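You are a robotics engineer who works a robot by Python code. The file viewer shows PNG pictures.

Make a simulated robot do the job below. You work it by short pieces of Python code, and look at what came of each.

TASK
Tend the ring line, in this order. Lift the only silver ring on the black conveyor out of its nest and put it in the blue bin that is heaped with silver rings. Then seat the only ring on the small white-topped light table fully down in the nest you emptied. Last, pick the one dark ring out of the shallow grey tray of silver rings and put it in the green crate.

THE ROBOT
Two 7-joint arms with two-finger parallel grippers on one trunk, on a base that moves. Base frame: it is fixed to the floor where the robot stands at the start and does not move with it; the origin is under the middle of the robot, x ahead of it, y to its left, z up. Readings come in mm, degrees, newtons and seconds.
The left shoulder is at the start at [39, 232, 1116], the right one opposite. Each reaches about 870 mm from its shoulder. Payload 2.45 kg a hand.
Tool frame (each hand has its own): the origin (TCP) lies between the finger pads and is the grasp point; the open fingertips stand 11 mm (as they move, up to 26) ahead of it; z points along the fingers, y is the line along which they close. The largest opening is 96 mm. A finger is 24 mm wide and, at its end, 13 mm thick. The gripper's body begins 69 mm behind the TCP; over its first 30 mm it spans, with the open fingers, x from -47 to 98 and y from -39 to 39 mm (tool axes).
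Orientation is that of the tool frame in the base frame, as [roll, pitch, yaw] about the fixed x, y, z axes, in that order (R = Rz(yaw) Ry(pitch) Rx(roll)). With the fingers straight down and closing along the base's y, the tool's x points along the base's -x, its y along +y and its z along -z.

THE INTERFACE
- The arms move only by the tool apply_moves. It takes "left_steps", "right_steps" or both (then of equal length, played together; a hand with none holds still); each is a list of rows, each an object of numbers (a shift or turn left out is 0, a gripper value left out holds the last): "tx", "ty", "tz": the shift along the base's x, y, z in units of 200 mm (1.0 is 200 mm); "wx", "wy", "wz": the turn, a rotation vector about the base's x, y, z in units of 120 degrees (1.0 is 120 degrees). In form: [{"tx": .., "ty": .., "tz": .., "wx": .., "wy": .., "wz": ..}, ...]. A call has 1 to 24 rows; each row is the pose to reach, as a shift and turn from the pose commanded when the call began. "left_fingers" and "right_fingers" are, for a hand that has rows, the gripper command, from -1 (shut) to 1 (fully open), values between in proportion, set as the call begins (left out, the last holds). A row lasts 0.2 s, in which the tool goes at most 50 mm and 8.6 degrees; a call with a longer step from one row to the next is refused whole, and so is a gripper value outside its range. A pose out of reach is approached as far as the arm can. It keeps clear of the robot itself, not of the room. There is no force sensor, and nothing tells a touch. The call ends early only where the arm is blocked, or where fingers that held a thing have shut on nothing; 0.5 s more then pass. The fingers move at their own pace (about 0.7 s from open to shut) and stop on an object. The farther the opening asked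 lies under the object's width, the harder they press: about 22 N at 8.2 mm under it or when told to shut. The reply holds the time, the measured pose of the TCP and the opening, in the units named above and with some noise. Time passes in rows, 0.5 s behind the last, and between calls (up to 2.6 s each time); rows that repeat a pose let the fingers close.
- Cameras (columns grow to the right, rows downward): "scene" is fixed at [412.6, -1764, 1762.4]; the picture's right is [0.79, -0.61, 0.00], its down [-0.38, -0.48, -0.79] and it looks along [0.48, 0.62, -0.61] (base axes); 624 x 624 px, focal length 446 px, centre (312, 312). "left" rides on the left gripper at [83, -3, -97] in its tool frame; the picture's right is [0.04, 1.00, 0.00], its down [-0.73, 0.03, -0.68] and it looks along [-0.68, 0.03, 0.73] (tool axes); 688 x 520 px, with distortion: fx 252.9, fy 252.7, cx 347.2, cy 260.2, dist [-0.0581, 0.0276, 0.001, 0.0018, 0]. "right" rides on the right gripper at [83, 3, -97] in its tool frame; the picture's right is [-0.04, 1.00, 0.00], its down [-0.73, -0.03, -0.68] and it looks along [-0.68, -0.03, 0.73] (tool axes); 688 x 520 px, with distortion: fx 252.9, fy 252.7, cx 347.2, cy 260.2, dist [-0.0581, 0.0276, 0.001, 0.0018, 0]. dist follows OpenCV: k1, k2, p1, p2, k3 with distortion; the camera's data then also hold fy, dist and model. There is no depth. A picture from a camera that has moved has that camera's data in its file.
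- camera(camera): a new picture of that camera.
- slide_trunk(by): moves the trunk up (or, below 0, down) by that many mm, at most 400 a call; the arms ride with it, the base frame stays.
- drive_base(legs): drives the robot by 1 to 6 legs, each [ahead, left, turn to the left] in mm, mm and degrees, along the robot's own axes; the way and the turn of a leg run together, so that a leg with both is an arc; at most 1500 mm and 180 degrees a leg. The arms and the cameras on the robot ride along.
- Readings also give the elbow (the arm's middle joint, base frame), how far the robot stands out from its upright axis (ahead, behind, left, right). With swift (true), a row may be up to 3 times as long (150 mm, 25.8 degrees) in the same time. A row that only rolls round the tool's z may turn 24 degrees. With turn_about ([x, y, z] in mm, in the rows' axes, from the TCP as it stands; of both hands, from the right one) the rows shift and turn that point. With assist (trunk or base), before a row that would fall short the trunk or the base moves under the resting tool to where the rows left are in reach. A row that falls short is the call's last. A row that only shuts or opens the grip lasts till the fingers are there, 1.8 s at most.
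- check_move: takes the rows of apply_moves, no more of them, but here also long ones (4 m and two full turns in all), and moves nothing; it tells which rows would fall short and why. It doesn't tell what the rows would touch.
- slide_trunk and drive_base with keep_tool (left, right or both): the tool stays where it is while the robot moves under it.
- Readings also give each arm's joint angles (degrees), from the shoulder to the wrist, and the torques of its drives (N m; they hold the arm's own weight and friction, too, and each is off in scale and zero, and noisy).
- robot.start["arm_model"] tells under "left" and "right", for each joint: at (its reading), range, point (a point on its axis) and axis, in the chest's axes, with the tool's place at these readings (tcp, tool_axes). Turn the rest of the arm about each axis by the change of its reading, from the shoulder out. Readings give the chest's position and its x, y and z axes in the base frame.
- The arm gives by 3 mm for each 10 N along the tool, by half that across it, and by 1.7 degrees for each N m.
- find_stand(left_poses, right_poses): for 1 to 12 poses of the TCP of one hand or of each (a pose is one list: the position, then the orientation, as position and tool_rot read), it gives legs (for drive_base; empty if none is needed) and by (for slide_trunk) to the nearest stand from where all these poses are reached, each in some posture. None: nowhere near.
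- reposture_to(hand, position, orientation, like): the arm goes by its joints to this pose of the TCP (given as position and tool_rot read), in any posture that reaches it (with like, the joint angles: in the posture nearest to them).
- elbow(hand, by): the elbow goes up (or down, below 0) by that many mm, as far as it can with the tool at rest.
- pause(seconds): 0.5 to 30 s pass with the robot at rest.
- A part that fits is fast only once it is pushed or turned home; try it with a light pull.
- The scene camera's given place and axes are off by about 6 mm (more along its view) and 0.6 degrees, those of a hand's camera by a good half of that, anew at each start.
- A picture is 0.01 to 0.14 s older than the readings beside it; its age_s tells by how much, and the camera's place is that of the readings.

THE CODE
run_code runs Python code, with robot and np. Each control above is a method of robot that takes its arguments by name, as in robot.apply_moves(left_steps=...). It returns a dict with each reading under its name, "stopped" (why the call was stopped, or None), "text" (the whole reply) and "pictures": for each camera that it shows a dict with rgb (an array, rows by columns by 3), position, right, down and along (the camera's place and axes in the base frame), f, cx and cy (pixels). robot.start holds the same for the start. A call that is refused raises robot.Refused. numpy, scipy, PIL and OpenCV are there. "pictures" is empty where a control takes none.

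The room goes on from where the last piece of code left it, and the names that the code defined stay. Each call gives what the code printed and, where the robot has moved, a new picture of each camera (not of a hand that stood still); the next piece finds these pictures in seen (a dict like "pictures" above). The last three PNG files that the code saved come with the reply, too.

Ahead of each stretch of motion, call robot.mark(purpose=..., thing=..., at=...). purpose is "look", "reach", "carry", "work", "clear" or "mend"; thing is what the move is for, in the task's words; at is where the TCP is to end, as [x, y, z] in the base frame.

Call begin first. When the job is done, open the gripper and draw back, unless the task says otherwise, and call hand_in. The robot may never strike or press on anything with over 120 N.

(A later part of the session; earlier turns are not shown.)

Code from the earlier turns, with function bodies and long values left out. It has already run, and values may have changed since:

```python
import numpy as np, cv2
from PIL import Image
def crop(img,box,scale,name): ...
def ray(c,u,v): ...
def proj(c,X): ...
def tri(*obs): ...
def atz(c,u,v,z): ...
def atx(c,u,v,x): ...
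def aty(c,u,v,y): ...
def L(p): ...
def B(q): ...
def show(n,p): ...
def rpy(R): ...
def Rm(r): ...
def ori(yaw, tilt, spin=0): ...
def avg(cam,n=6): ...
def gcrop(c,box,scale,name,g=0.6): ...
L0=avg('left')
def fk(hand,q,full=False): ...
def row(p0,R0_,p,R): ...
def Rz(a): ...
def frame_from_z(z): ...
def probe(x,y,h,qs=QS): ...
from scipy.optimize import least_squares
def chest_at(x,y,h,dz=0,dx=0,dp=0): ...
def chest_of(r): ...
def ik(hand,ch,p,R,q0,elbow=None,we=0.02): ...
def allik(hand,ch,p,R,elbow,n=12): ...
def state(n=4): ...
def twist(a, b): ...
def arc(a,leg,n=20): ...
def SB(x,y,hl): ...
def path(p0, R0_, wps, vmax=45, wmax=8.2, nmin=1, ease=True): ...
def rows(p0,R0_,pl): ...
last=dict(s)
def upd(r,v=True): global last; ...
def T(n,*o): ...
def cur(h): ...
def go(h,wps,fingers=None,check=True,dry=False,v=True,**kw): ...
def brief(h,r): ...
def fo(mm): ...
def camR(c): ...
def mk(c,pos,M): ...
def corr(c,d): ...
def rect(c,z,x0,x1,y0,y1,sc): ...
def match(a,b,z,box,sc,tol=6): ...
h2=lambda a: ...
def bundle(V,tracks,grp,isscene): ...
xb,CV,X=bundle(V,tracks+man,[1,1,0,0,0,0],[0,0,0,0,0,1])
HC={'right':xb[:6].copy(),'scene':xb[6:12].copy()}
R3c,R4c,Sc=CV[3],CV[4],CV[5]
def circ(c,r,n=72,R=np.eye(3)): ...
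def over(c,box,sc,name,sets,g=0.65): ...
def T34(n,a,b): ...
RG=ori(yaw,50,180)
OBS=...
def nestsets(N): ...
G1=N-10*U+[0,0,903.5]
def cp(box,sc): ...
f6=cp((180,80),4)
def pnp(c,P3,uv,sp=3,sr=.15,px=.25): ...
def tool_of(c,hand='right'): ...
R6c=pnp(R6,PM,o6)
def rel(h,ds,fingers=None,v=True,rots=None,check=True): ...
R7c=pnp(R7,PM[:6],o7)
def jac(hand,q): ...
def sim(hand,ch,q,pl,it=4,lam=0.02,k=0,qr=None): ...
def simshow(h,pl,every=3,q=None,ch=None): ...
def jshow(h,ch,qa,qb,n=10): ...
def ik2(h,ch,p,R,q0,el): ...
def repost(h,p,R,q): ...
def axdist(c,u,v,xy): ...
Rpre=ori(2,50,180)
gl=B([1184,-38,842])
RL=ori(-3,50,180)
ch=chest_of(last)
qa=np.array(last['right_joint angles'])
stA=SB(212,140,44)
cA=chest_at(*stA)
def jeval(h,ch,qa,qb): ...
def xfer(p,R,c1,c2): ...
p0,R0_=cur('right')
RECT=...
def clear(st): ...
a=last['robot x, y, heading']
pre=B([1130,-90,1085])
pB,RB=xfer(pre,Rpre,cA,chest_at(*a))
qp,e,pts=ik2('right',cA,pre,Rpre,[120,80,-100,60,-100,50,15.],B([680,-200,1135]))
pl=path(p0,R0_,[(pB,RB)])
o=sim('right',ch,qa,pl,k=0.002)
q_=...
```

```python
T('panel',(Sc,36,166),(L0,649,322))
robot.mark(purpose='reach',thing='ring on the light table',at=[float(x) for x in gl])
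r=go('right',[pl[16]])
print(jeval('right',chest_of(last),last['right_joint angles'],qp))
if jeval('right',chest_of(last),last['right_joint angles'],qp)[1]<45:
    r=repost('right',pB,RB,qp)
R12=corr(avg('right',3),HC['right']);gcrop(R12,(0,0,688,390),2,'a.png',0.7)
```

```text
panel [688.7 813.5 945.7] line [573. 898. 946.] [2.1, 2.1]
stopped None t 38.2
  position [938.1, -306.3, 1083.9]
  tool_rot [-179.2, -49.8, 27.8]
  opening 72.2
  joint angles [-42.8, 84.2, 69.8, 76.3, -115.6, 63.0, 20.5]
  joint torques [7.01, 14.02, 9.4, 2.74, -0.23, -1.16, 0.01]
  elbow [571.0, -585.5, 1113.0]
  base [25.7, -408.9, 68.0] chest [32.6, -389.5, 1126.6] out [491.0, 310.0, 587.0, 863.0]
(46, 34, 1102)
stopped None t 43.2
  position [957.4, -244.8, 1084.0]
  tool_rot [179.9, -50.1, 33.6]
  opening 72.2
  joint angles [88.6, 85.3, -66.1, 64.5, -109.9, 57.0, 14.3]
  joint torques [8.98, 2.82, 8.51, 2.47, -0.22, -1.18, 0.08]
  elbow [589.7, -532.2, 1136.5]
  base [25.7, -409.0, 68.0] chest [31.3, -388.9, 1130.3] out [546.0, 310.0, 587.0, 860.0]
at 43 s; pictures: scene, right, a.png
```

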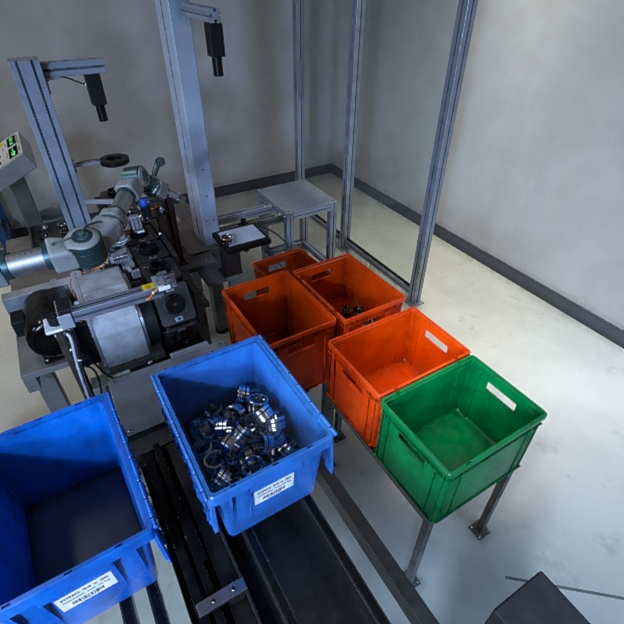

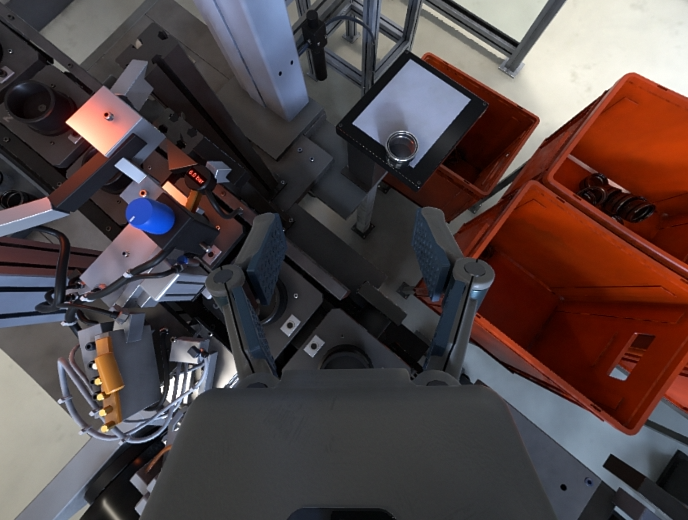

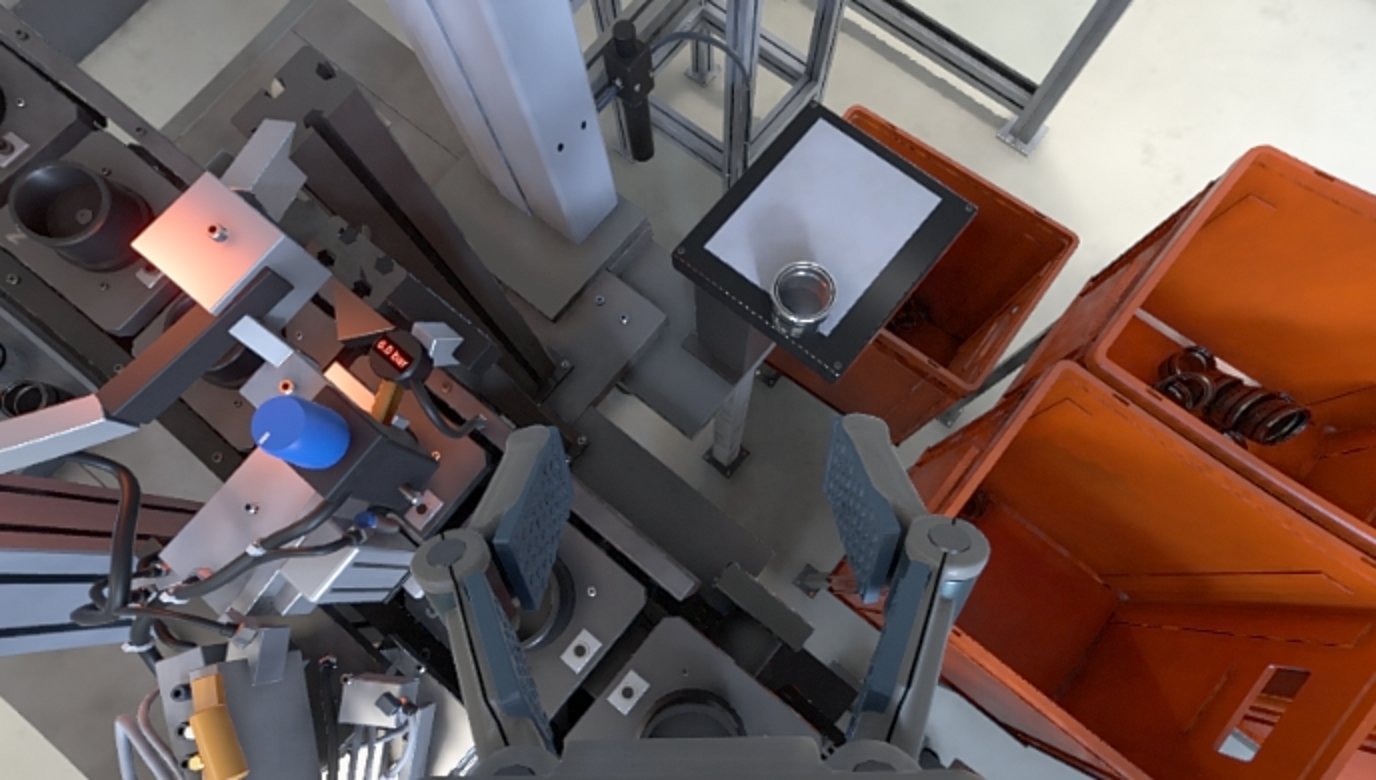

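```python
a=last['robot x, y, heading'];stM=SB(-160,-122,44);stA=SB(210,142,44)
l1=twist(a,stM);l2=twist(stM,stA)
pr_=cur('right')[0];prel=Rz(-a[2])@(pr_-[a[0],a[1],0])
print([tuple(L(Rz(x[2])@prel+[x[0],x[1],0])[:2]) for x in arc(a,l1,5)+arc(stM,l2,3)])
r=upd(robot.drive_base(legs=[l1,l2]),False);brief('right',r);print(L([*r['robot x, y, heading'][:2],0]))
R13=corr(avg('right',4),HC['right']);L13=avg('left',4);gcrop(R13,(0,0,688,390),2,'a.png',0.7);gcrop(L13,(0,0,688,520),2,'b.png',0.7)
```

```text
[(np.float64(948.0), np.float64(-171.0)), (np.float64(908.0), np.float64(-224.0)), (np.float64(863.0), np.float64(-271.0)), (np.float64(813.0), np.float64(-314.0)), (np.float64(758.0), np.float64(-351.0)), (np.float64(881.0), np.float64(-263.0)), (np.float64(1005.0), np.float64(-175.0)), (np.float64(1128.0), np.float64(-87.0))]
stopped None t 48.0
  position [1103.2, -253.3, 1084.1]
  tool_rot [180.0, -50.2, 1.0]
  opening 72.2
  joint angles [88.7, 85.5, -66.0, 64.9, -109.9, 57.2, 14.4]
  joint torques [8.85, 1.46, 8.47, 2.05, -0.03, -1.18, 0.0]
  elbow [637.0, -301.5, 1138.1]
  base [225.0, 110.2, 35.8] chest [244.2, 121.1, 1130.0] out [544.0, 295.0, 588.0, 860.0]
[208. 139.   0.]
at 48 s; pictures: scene, right, left, a.png, b.png
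```

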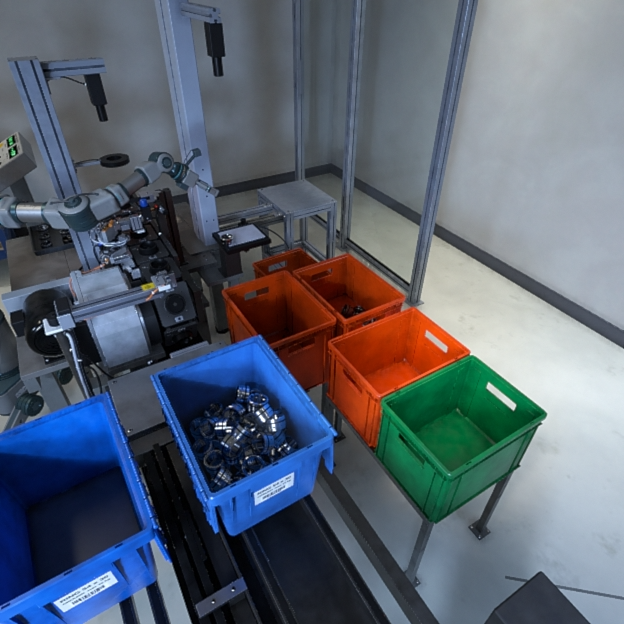

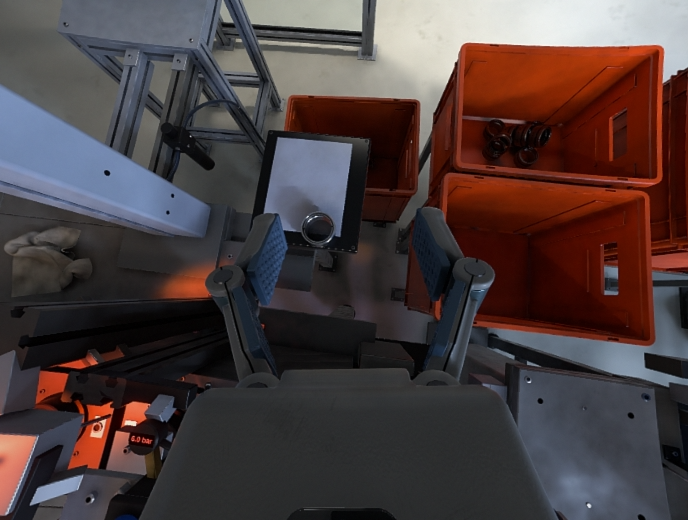

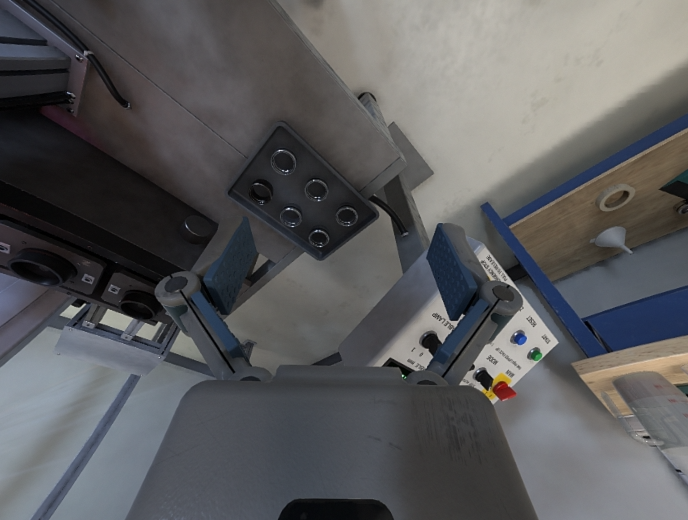

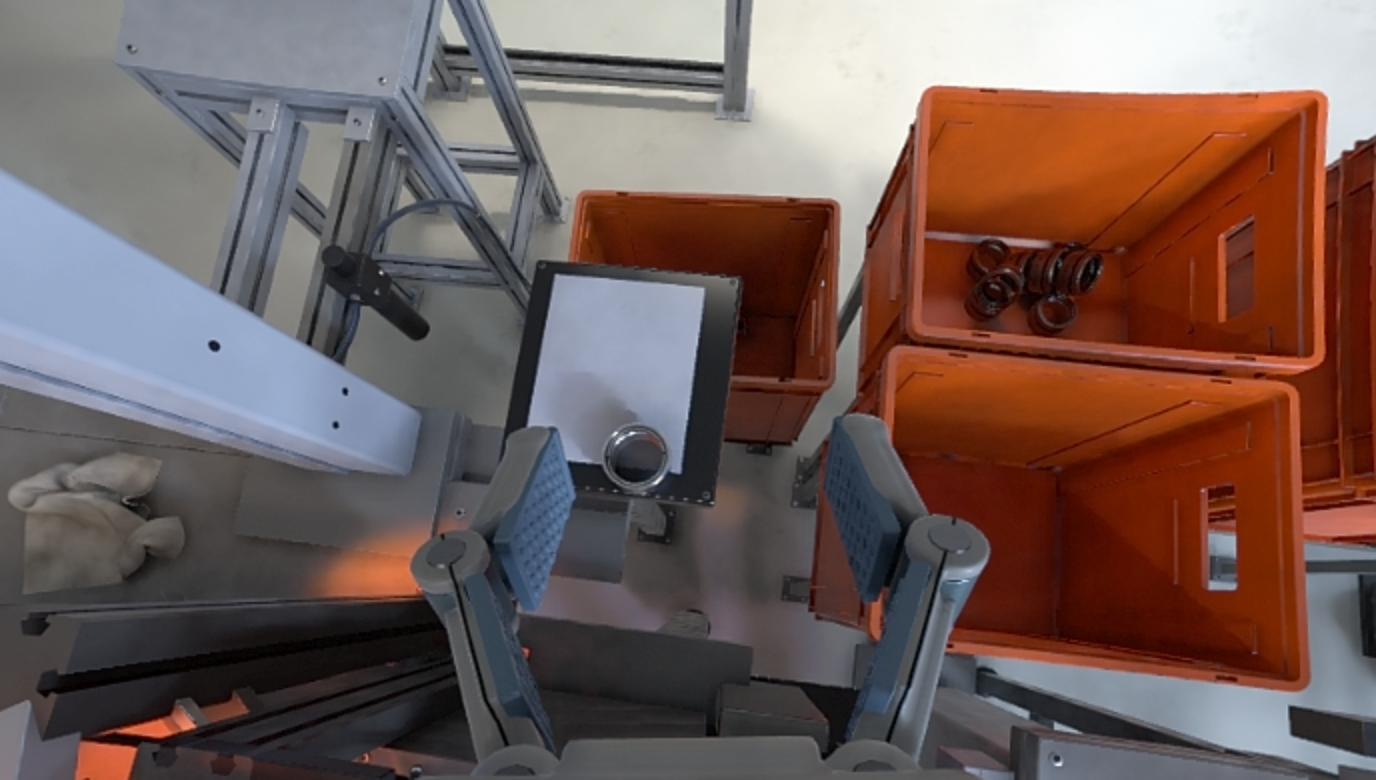

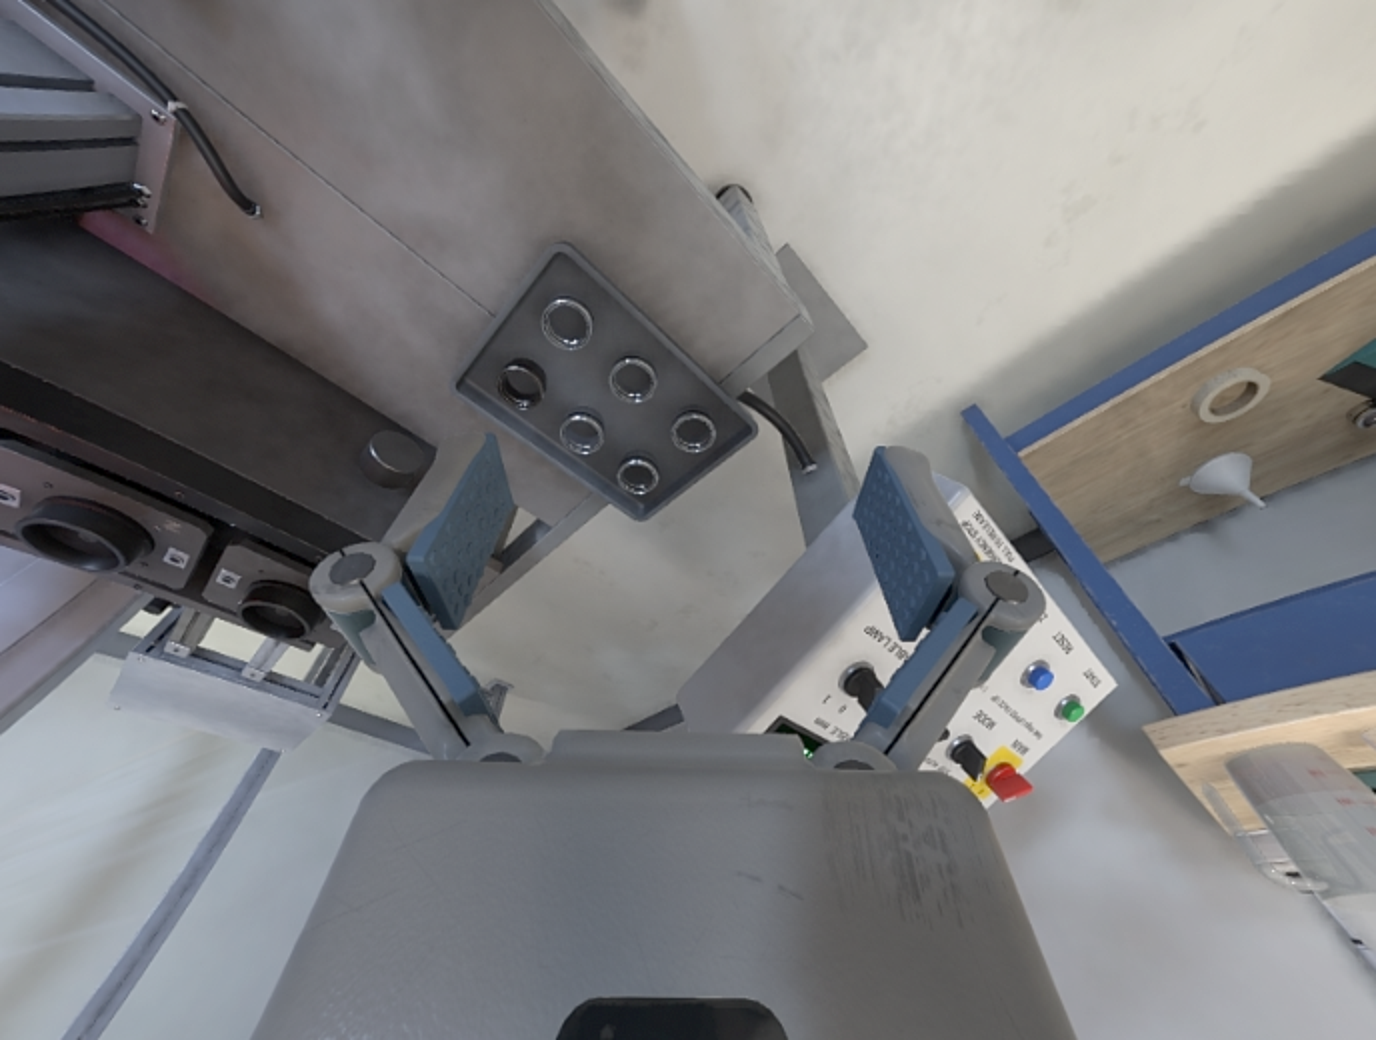

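```python
L13=avg('left',12)
im=Image.fromarray((255*(L13['rgb']/255.)**0.7).astype(np.uint8)).crop((460,300,570,410)).resize((1100,1100),Image.LANCZOS).rotate(135,Image.BICUBIC);im.save('c.png')
T('c1',(R12,*h2((706,247))),(R3c,*h2((1002.5,134.5))),(R4c,*h2((1189,256))))
T('c2',(R12,*h2((820.5,119.5))),(R13,*h2((556,274))),(R3c,*h2((1186,69))))
T('c3',(R12,*h2((942,199))),(R13,*h2((705,288))),(R3c,*h2((1255,198))))
T('c4',(R12,*h2((829,336))),(R13,*h2((681,474))),(R3c,*h2((1066.5,264))),(R4c,*h2((1222,451))))
LT=T('ring',(R12,*h2((804,291))),(R13,*h2((635.5,455.5))),(R3c,*h2((1078.5,205.5))),(R4c,*h2((1274,383.5))))
over(R12,(360,110,450,200),10,'a.png',[circ(LT,27,36),circ(LT-[0,0,30],27,36)])
over(R13,(275,180,365,270),10,'b.png',[circ(LT,27,36),circ(LT-[0,0,30],27,36)])
```

```text
c1 [1197.5  -92.1  793.8] line [1199.   69.  794.] [2.5, 2.0, 0.6]
c2 [1360.7 -118.7  799.4] line [1364.   65.  799.] [0.7, 2.2, 1.7]
c3 [1341.  -253.3  801.9] line [1363.  -71.  802.] [1.6, 1.6, 1.3]
c4 [1175.6 -231.2  798.1] line [1196.  -72.  798.] [2.3, 2.3, 1.9, 1.6]
ring [1184.  -197.8  827.1] line [1200.  -37.  827.] [1.1, 1.8, 1.4, 0.3]
at 48 s; pictures: c.png, a.png, b.png
```

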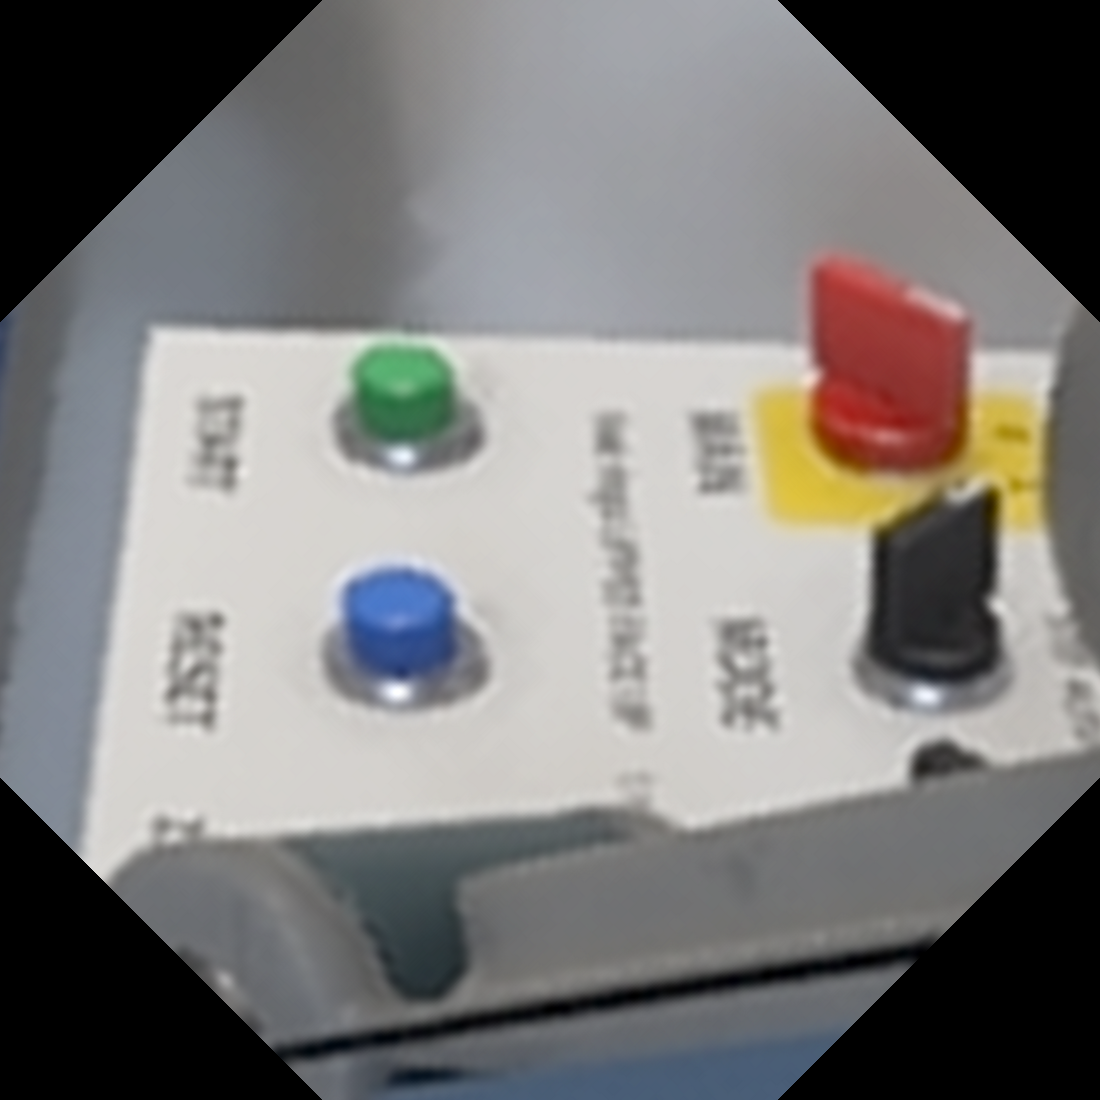

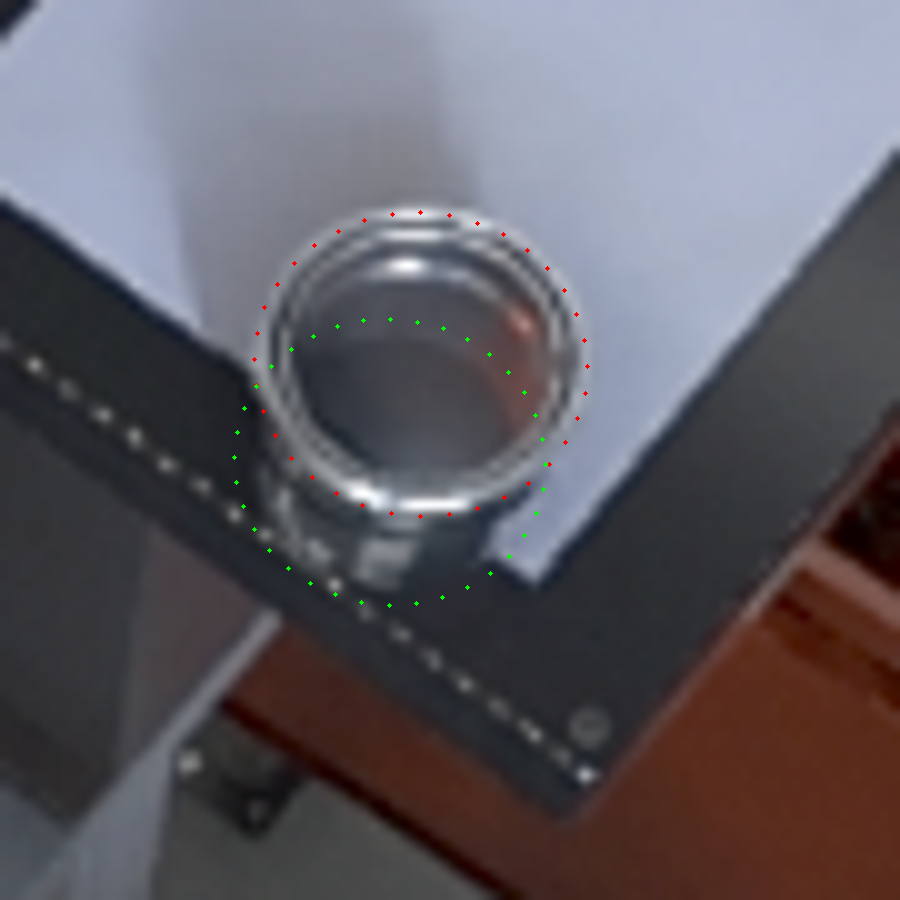

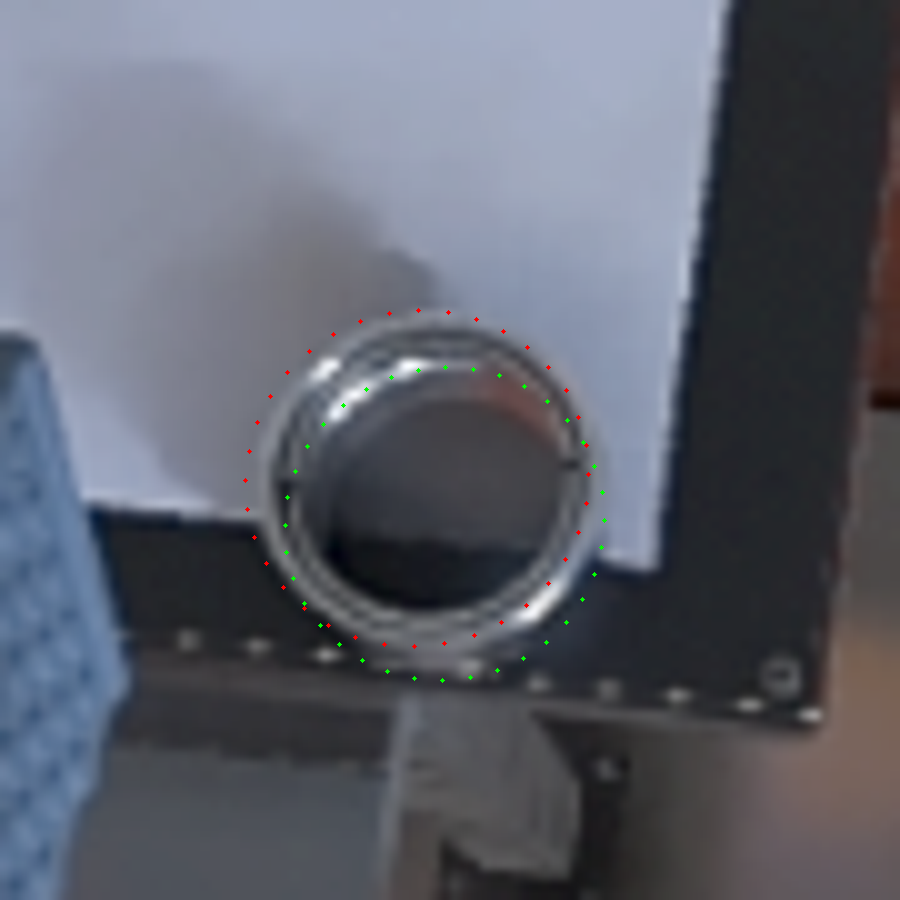

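```python
OP=np.array([B(p) for p in [(735,-36,984),(764,-21,993),(780,15,993),(748,-20,986),(710,-47,958),(690,-13,955),(735,-72,945),(774,-62,933),(842,7,984),(874,7,984),(890,23,1004),(930,23,1004),(909,35,1032),(805,-40,940),(610,190,1100),(690,190,1100),(950,45,985)]])
def segd(P,a,b):
    d=b-a;t=np.clip((P-a)@d/(d@d),0,1);return np.linalg.norm(P-a-t[:,None]*d,axis=1).min()
def armclear(pts): return round(segd(OP,pts[1],pts[3])),round(np.linalg.norm(OP-pts[3],axis=1).min()),round(segd(OP,pts[3],pts[5]))
LT=atz(R13,*cp((275,180),10)(431,481),829);print(LT,L(LT))
ch=chest_of(last);p0,R0_=cur('right');q0=last['right_joint angles']
def grasp(top,yaw,t,depth=15):
    a=23*np.sin(np.radians(t))-12*np.cos(np.radians(t));b=23*np.cos(np.radians(t))+12*np.sin(np.radians(t))
    return top-a*(Rz(yaw)@[1,0,0])+[0,0,b-depth],ori(yaw,t,180)
for t,yw in [(50,-3),(55,-3),(55,8),(60,0),(60,10)]:
    g,Rg=grasp(LT,yw,t);wps=[(g+[-20,0,70],Rg),(g,Rg)]
    o=sim('right',ch,q0,path(p0,R0_,wps),k=0.002)[-1]
    print(t,yw,o[0].round(),L(o[1][3]),L(o[1][5]),round(o[2],1),armclear(o[1]))
    go('right',wps,dry=True)
```

```text
[1182.8 -200.4  829. ] [1199.  -40.  829.]
50 -3 [  68.   59.  -72.   27. -102.   27.   12.] [ 723.  -78. 1048.] [1031.  -54.  971.] 0.2 (78, 78, 69)
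CHECK 7 every row is in reach
55 -3 [  66.   63.  -76.   36. -112.   20.   29.] [ 717. -101. 1048.] [1018.  -55.  956.] 0.2 (93, 93, 81)
CHECK 7 every row is in reach
55 8 [ 63.  60. -65.  26. -74.  22. -24.] [ 717.  -94. 1039.] [1024.  -89.  956.] 0.3 (81, 81, 75)
CHECK 7 every row is in reach
60 0 [  65.   65.  -80.   39. -119.   12.   38.] [ 712. -116. 1048.] [1008.  -66.  939.] 0.3 (104, 104, 89)
CHECK 7 every row is in reach
60 10 [ 57.  62. -59.  30. -64.  17. -36.] [ 710. -108. 1029.] [1015.  -99.  939.] 0.3 (89, 89, 80)
CHECK 7 every row is in reach
at 48 s; pictures: scene
```

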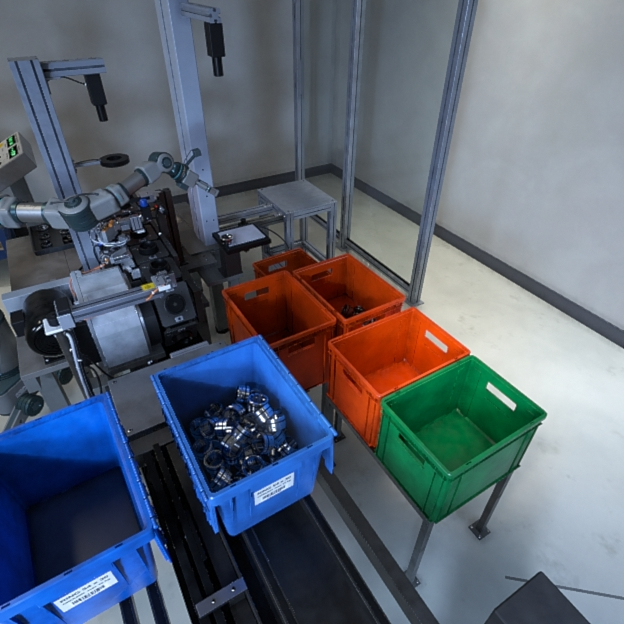

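```python
TL=56;g,Rg=grasp(LT,-4,TL)
r=go('right',[(g+[-22,0,55],Rg)],vmax=38)
def armpts(h): 
    c,A=chest_of(last);return c+fk(h,last[h+'_joint angles'],True)[2]@A.T
print(L(armpts('right')[3]),armclear(armpts('right')))
R14=corr(avg('right',4),HC['right']);S14=corr(avg('scene',4),HC['scene'])
over(R14,(180,80,520,380),4,'a.png',[circ(LT,27,36)]);gcrop(S14,(0,150,280,310),5,'b.png',0.7)
p0,R0_=cur('right');o=sim('right',chest_of(last),last['right_joint angles'],path(p0,R0_,[(g,Rg)],vmax=15),k=0.002)[-1];print(o[0].round(),L(o[1][3]),armclear(o[1]))
```

```text
stopped None t 50.0
  position [1148.4, -199.7, 893.2]
  tool_rot [179.9, -55.5, -3.6]
  opening 72.2
  joint angles [67.4, 74.6, -74.5, 57.6, -128.6, 29.0, 47.2]
  joint torques [12.91, 9.64, 8.22, 0.32, -0.23, -0.76, -0.01]
  elbow [670.3, -255.4, 1080.7]
  base [224.7, 110.0, 35.9] chest [245.2, 122.5, 1129.8] out [615.0, 295.0, 587.0, 842.0]
[ 700. -162. 1082.] (163, 163, 96)
[  64.   63.  -74.   37. -120.   20.   36.] [ 716. -105. 1046.] (94, 94, 81)
at 50 s; pictures: scene, right, a.png, b.png
```

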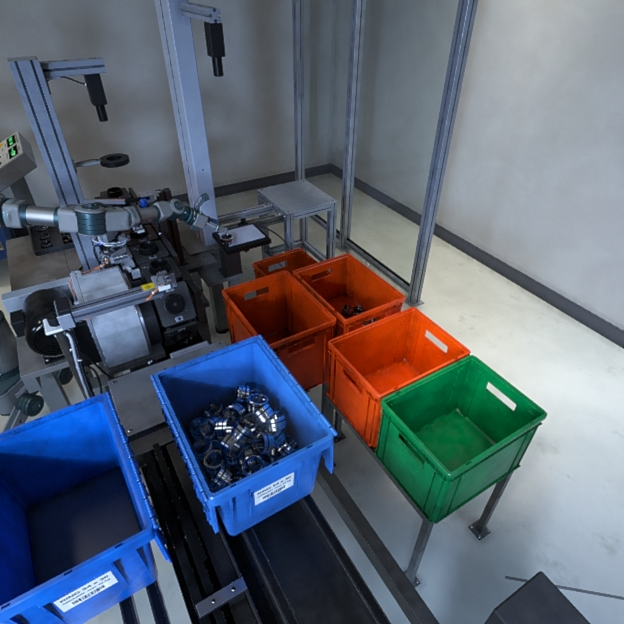

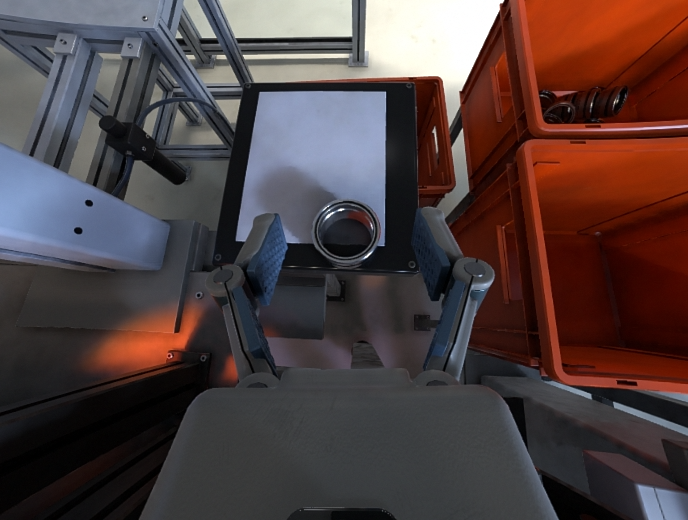

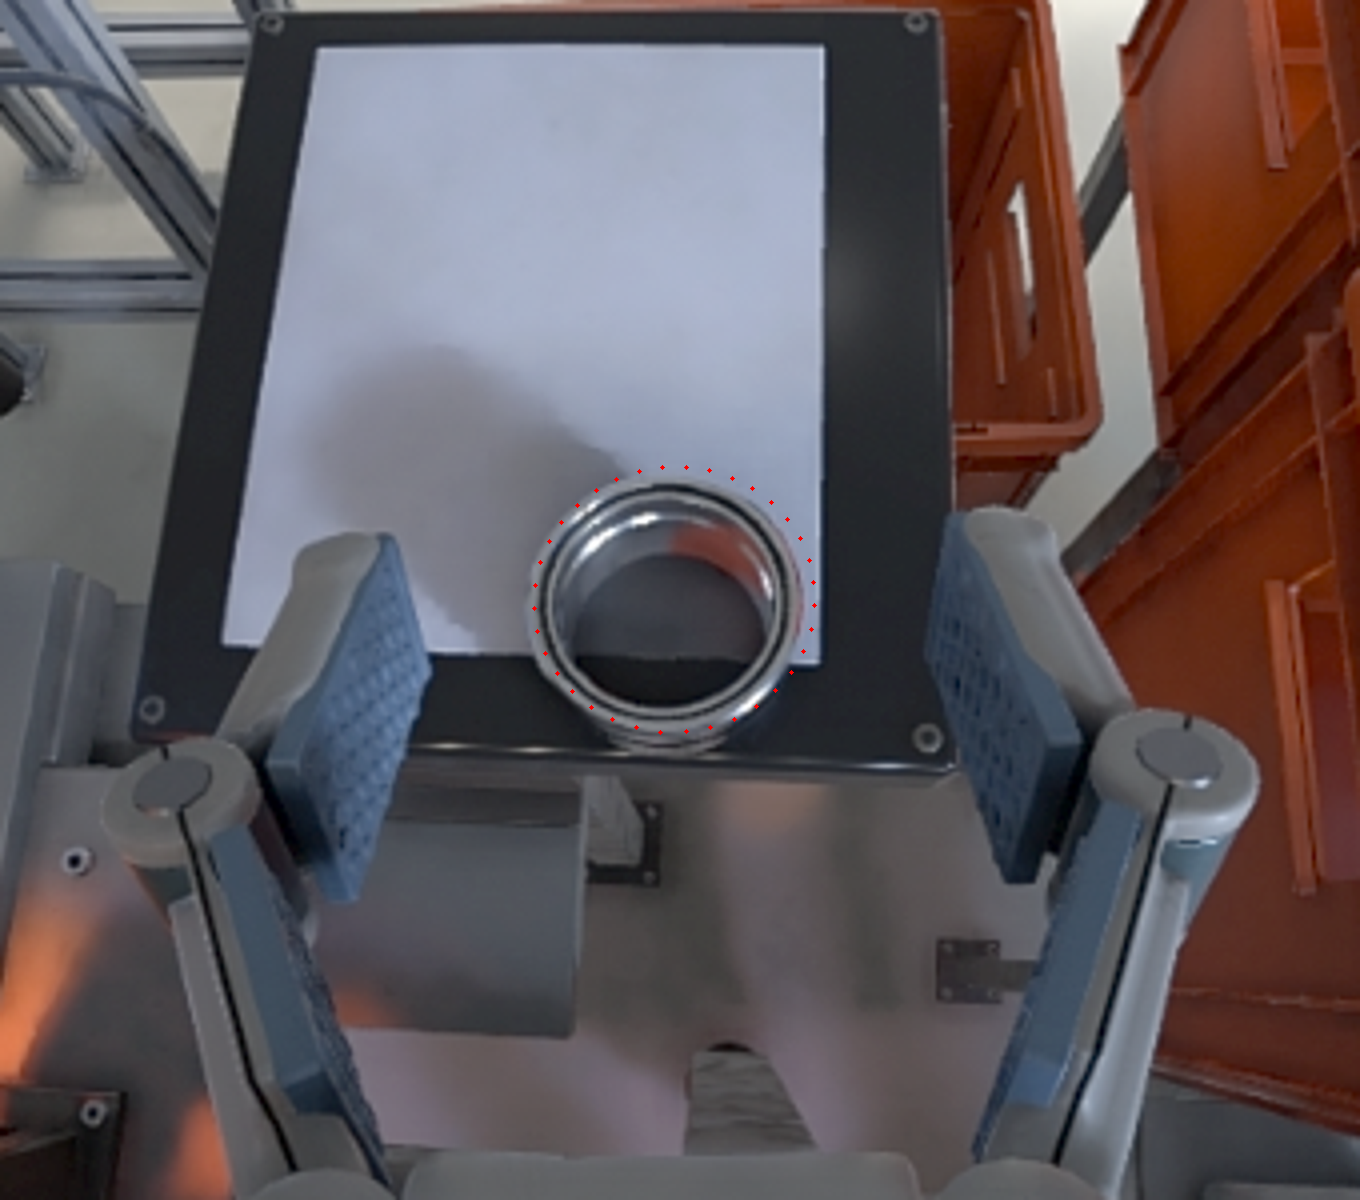

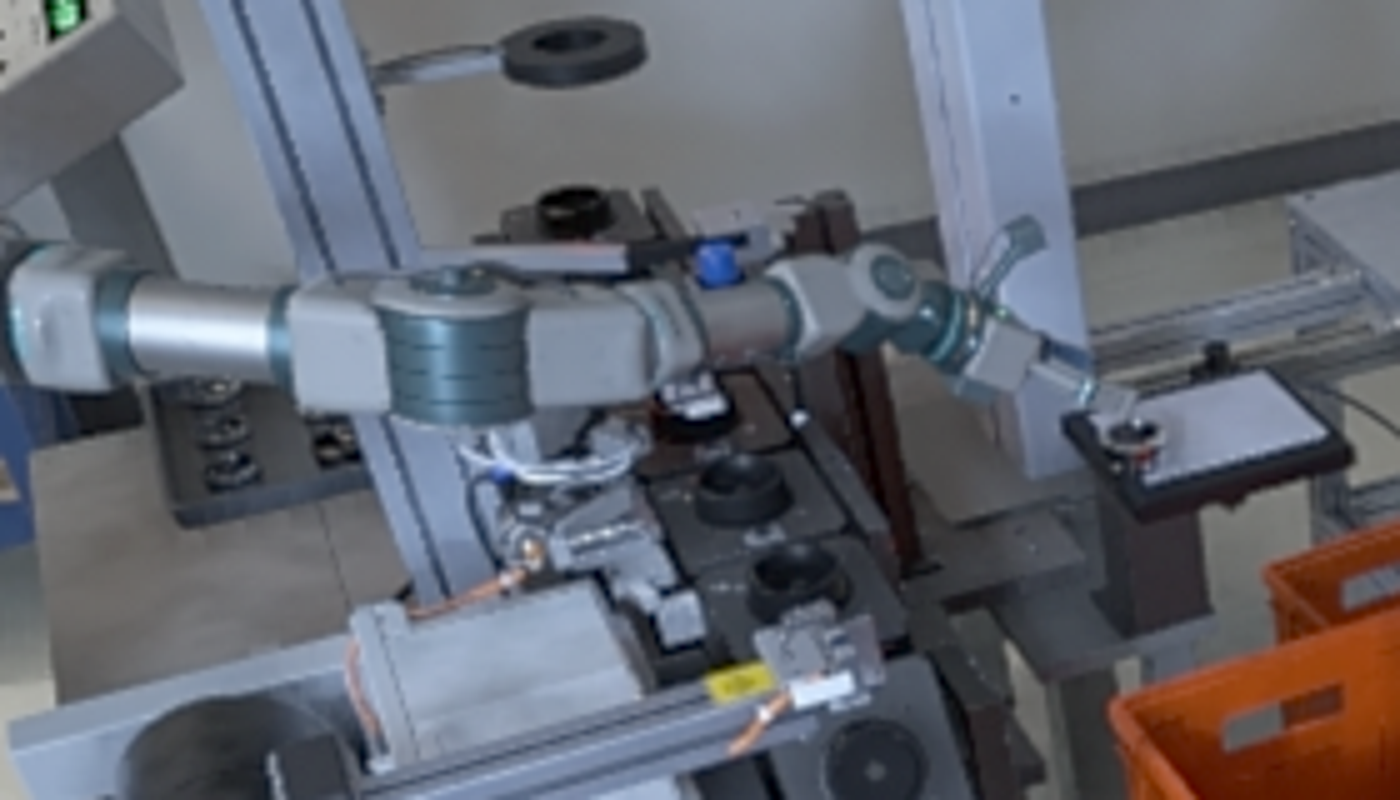

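```python
from scipy.ndimage import map_coordinates,gaussian_filter1d
def groove(c,C,r0=24.3,Rn=np.eye(3),w=2.0):
    gimg=np.log(c['rgb'].astype(float).mean(2)+8);out=[]
    rs=np.arange(r0-w-1.5,r0+w+1.5,0.05)
    for a in np.linspace(0,2*np.pi,72,endpoint=False):
        u=Rn@[np.cos(a),np.sin(a),0];uv=proj(c,C+rs[:,None]*u);pr_=gaussian_filter1d(map_coordinates(gimg,[uv[:,1],uv[:,0]],order=3),3)
        k=22;sc=np.minimum(pr_[:-2*k],pr_[2*k:])-pr_[k:-k];i=sc.argmax()
        if 3<i<len(sc)-4 and sc[i]>0.25: out.append(uv[i+k])
    return np.array(out)
def fitring(c,C,r0=24.3,Rn=np.eye(3),fixz=None,it=3):
    C=np.array(C,float);n=Rn[:,2];rr=r0
    for k in range(it):
        uv=groove(c,C,rr,Rn,2.2 if k==0 else 1.2);D=np.array([ray(c,*p)[1] for p in uv]);o=c['position']
        def f(x):
            Cc=x if fixz is None else np.r_[x[:2],fixz];r=r0 if fixz is None else x[2]
            Pn=o+D*(((Cc-o)@n)/(D@n))[:,None];return np.linalg.norm(Pn-Cc,axis=1)-r
        r=least_squares(f,C if fixz is None else np.r_[C[:2],rr],loss='soft_l1',f_scale=0.2)
        if fixz is None:C=r.x
        else:C=np.r_[r.x[:2],fixz];rr=r.x[2]
    print('fit',C.round(2),round(rr,2),len(uv),np.abs(r.fun).mean().round(2));return C,rr
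for z in (892,894):
    for c in (R4c,R6c,R7c): fitring(c,[861,-149.5,z],fixz=z)
for z in (827,829,831):
    fitring(R14,atz(R14,*f6(665,602),z),fixz=z)
T('c2',(R13,*h2((556,274))),(R14,*f6(317,47)));T('c3',(R13,*h2((705,288))),(R14,*f6(825,45)));T('c4',(R13,*h2((681,474))),(R14,*f6(820,665)))
```

```text
fit [ 861.09 -148.99  892.  ] 23.41 72 0.11
fit [ 861.25 -148.76  892.  ] 23.38 72 0.1
fit [ 859.72 -147.38  892.  ] 23.62 72 0.09
fit [ 860.85 -149.97  894.  ] 23.21 72 0.11
fit [ 861.2  -149.53  894.  ] 23.09 72 0.1
fit [ 859.71 -147.84  894.  ] 23.27 72 0.09
fit [1182.56 -198.48  827.  ] 23.64 72 0.09
fit [1181.85 -198.5   829.  ] 23.39 72 0.09
fit [1181.13 -198.52  831.  ] 23.13 72 0.09
c2 [1365.3 -117.2  792.6] line [1369.   67.  793.] [1.5, 1.5]
c3 [1345.9 -254.1  794.3] line [1368.  -71.  794.] [0.8, 0.8]
c4 [1177.6 -232.7  786.9] line [1198.  -73.  787.] [0.1, 0.1]
at 50 s; pictures: none, as the robot has not moved
```

```python
RGV=23.27
r=upd(robot.elbow(hand='right',by=45),False);brief('right',r)
R14=corr(avg('right',4),HC['right'])
LT,_=fitring(R14,[1181.5,-198.5,830],RGV)
pt,Rt=tool_of(R14);print(pt,rpy(Rt))
g,Rg=grasp(LT,rpy(Rt)[2],-rpy(Rt)[1],14);print(g,g-pt)
p0,R0_=cur('right');o=sim('right',chest_of(last),last['right_joint angles'],path(p0,R0_,[(g,Rg)],vmax=15),k=0.002)[-1];print(o[0].round(),L(o[1][3]),armclear(o[1]))
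```

```text
stopped None t 51.5
  position [1147.7, -199.3, 891.7]
  tool_rot [179.9, -55.7, -3.6]
  opening 72.2
  joint angles [102.0, 72.6, -126.8, 57.2, -123.5, 20.2, 62.0]
  joint torques [13.29, -1.8, 7.45, -2.24, -0.19, -0.48, 0.01]
  elbow [684.8, -241.9, 1128.5]
  base [224.7, 110.0, 35.8] chest [245.1, 122.7, 1129.8] out [615.0, 295.0, 588.0, 843.0]
fit [1181.47 -198.36  829.82] 23.27 72 0.08
[1148.13169538 -199.57132188  891.18292136] [179.92680129 -55.66926957  -3.49085645]
[1169.27055795 -197.61303367  838.70460396] [ 21.13886257   1.95828821 -52.4783174 ]
[  87.   62. -126.   39. -103.   10.   51.] [ 728.  -90. 1089.] (118, 118, 82)
at 52 s; pictures: scene
```

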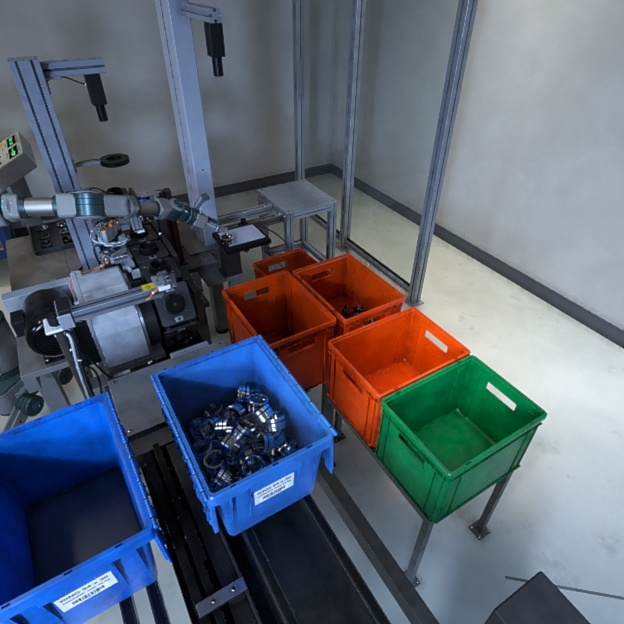

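```python
d=g-pt
rel('right',[d*k for k in (.2,.45,.7,.9,1)])
R15=corr(avg('right',3),HC['right'])
C,_=fitring(R15,LT,RGV);pt,Rt=tool_of(R15);g2,_=grasp(C,rpy(Rt)[2],-rpy(Rt)[1],14);print('left to go',g2-pt,rpy(Rt),armclear(armpts('right')))
if np.abs(g2-pt).max()<1.8:
    rel('right',[[0,0,0]],fingers=-1)
    R16=corr(avg('right',3),HC['right']);C,_=fitring(R16,C,RGV);pt,Rt=tool_of(R16);print(C-pt)
    over(R16,(180,80,520,380),4,'a.png',[circ(C,RGV,36)])
```

```text
stopped None t 53.1
  position [1171.3, -196.8, 840.0]
  tool_rot [-179.8, -56.1, -4.0]
  opening 72.2
  joint angles [85.9, 63.6, -120.6, 40.7, -112.1, 11.3, 56.1]
  joint torques [14.97, 3.58, 5.36, -3.46, -0.19, -0.64, 0.07]
  elbow [706.0, -197.3, 1085.9]
  base [224.7, 110.0, 35.8] chest [245.3, 122.7, 1130.1] out [634.0, 295.0, 588.0, 853.0]
fit [1182.75 -198.56  829.62] 23.27 72 0.07
left to go [-0.16634868 -0.48326256 -0.68947591] [-179.52491662  -56.15766701   -3.99304239] (122, 122, 85)
stopped None t 54.4
  position [1170.9, -197.5, 840.6]
  tool_rot [-179.8, -56.0, -3.9]
  opening 54.4
  joint angles [86.0, 63.2, -121.1, 39.8, -108.0, 11.2, 52.4]
  joint torques [13.45, 2.96, 4.78, -3.99, -0.1, -0.67, 0.12]
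  elbow [706.0, -193.6, 1088.6]
  base [224.7, 110.0, 35.9] chest [244.8, 123.0, 1130.1] out [631.0, 295.0, 588.0, 849.0]
fit [1183.27 -198.14  830.29] 23.27 72 0.08
[ 11.82510251  -0.56084282 -10.3334017 ]
at 54 s; pictures: scene, right, a.png
```

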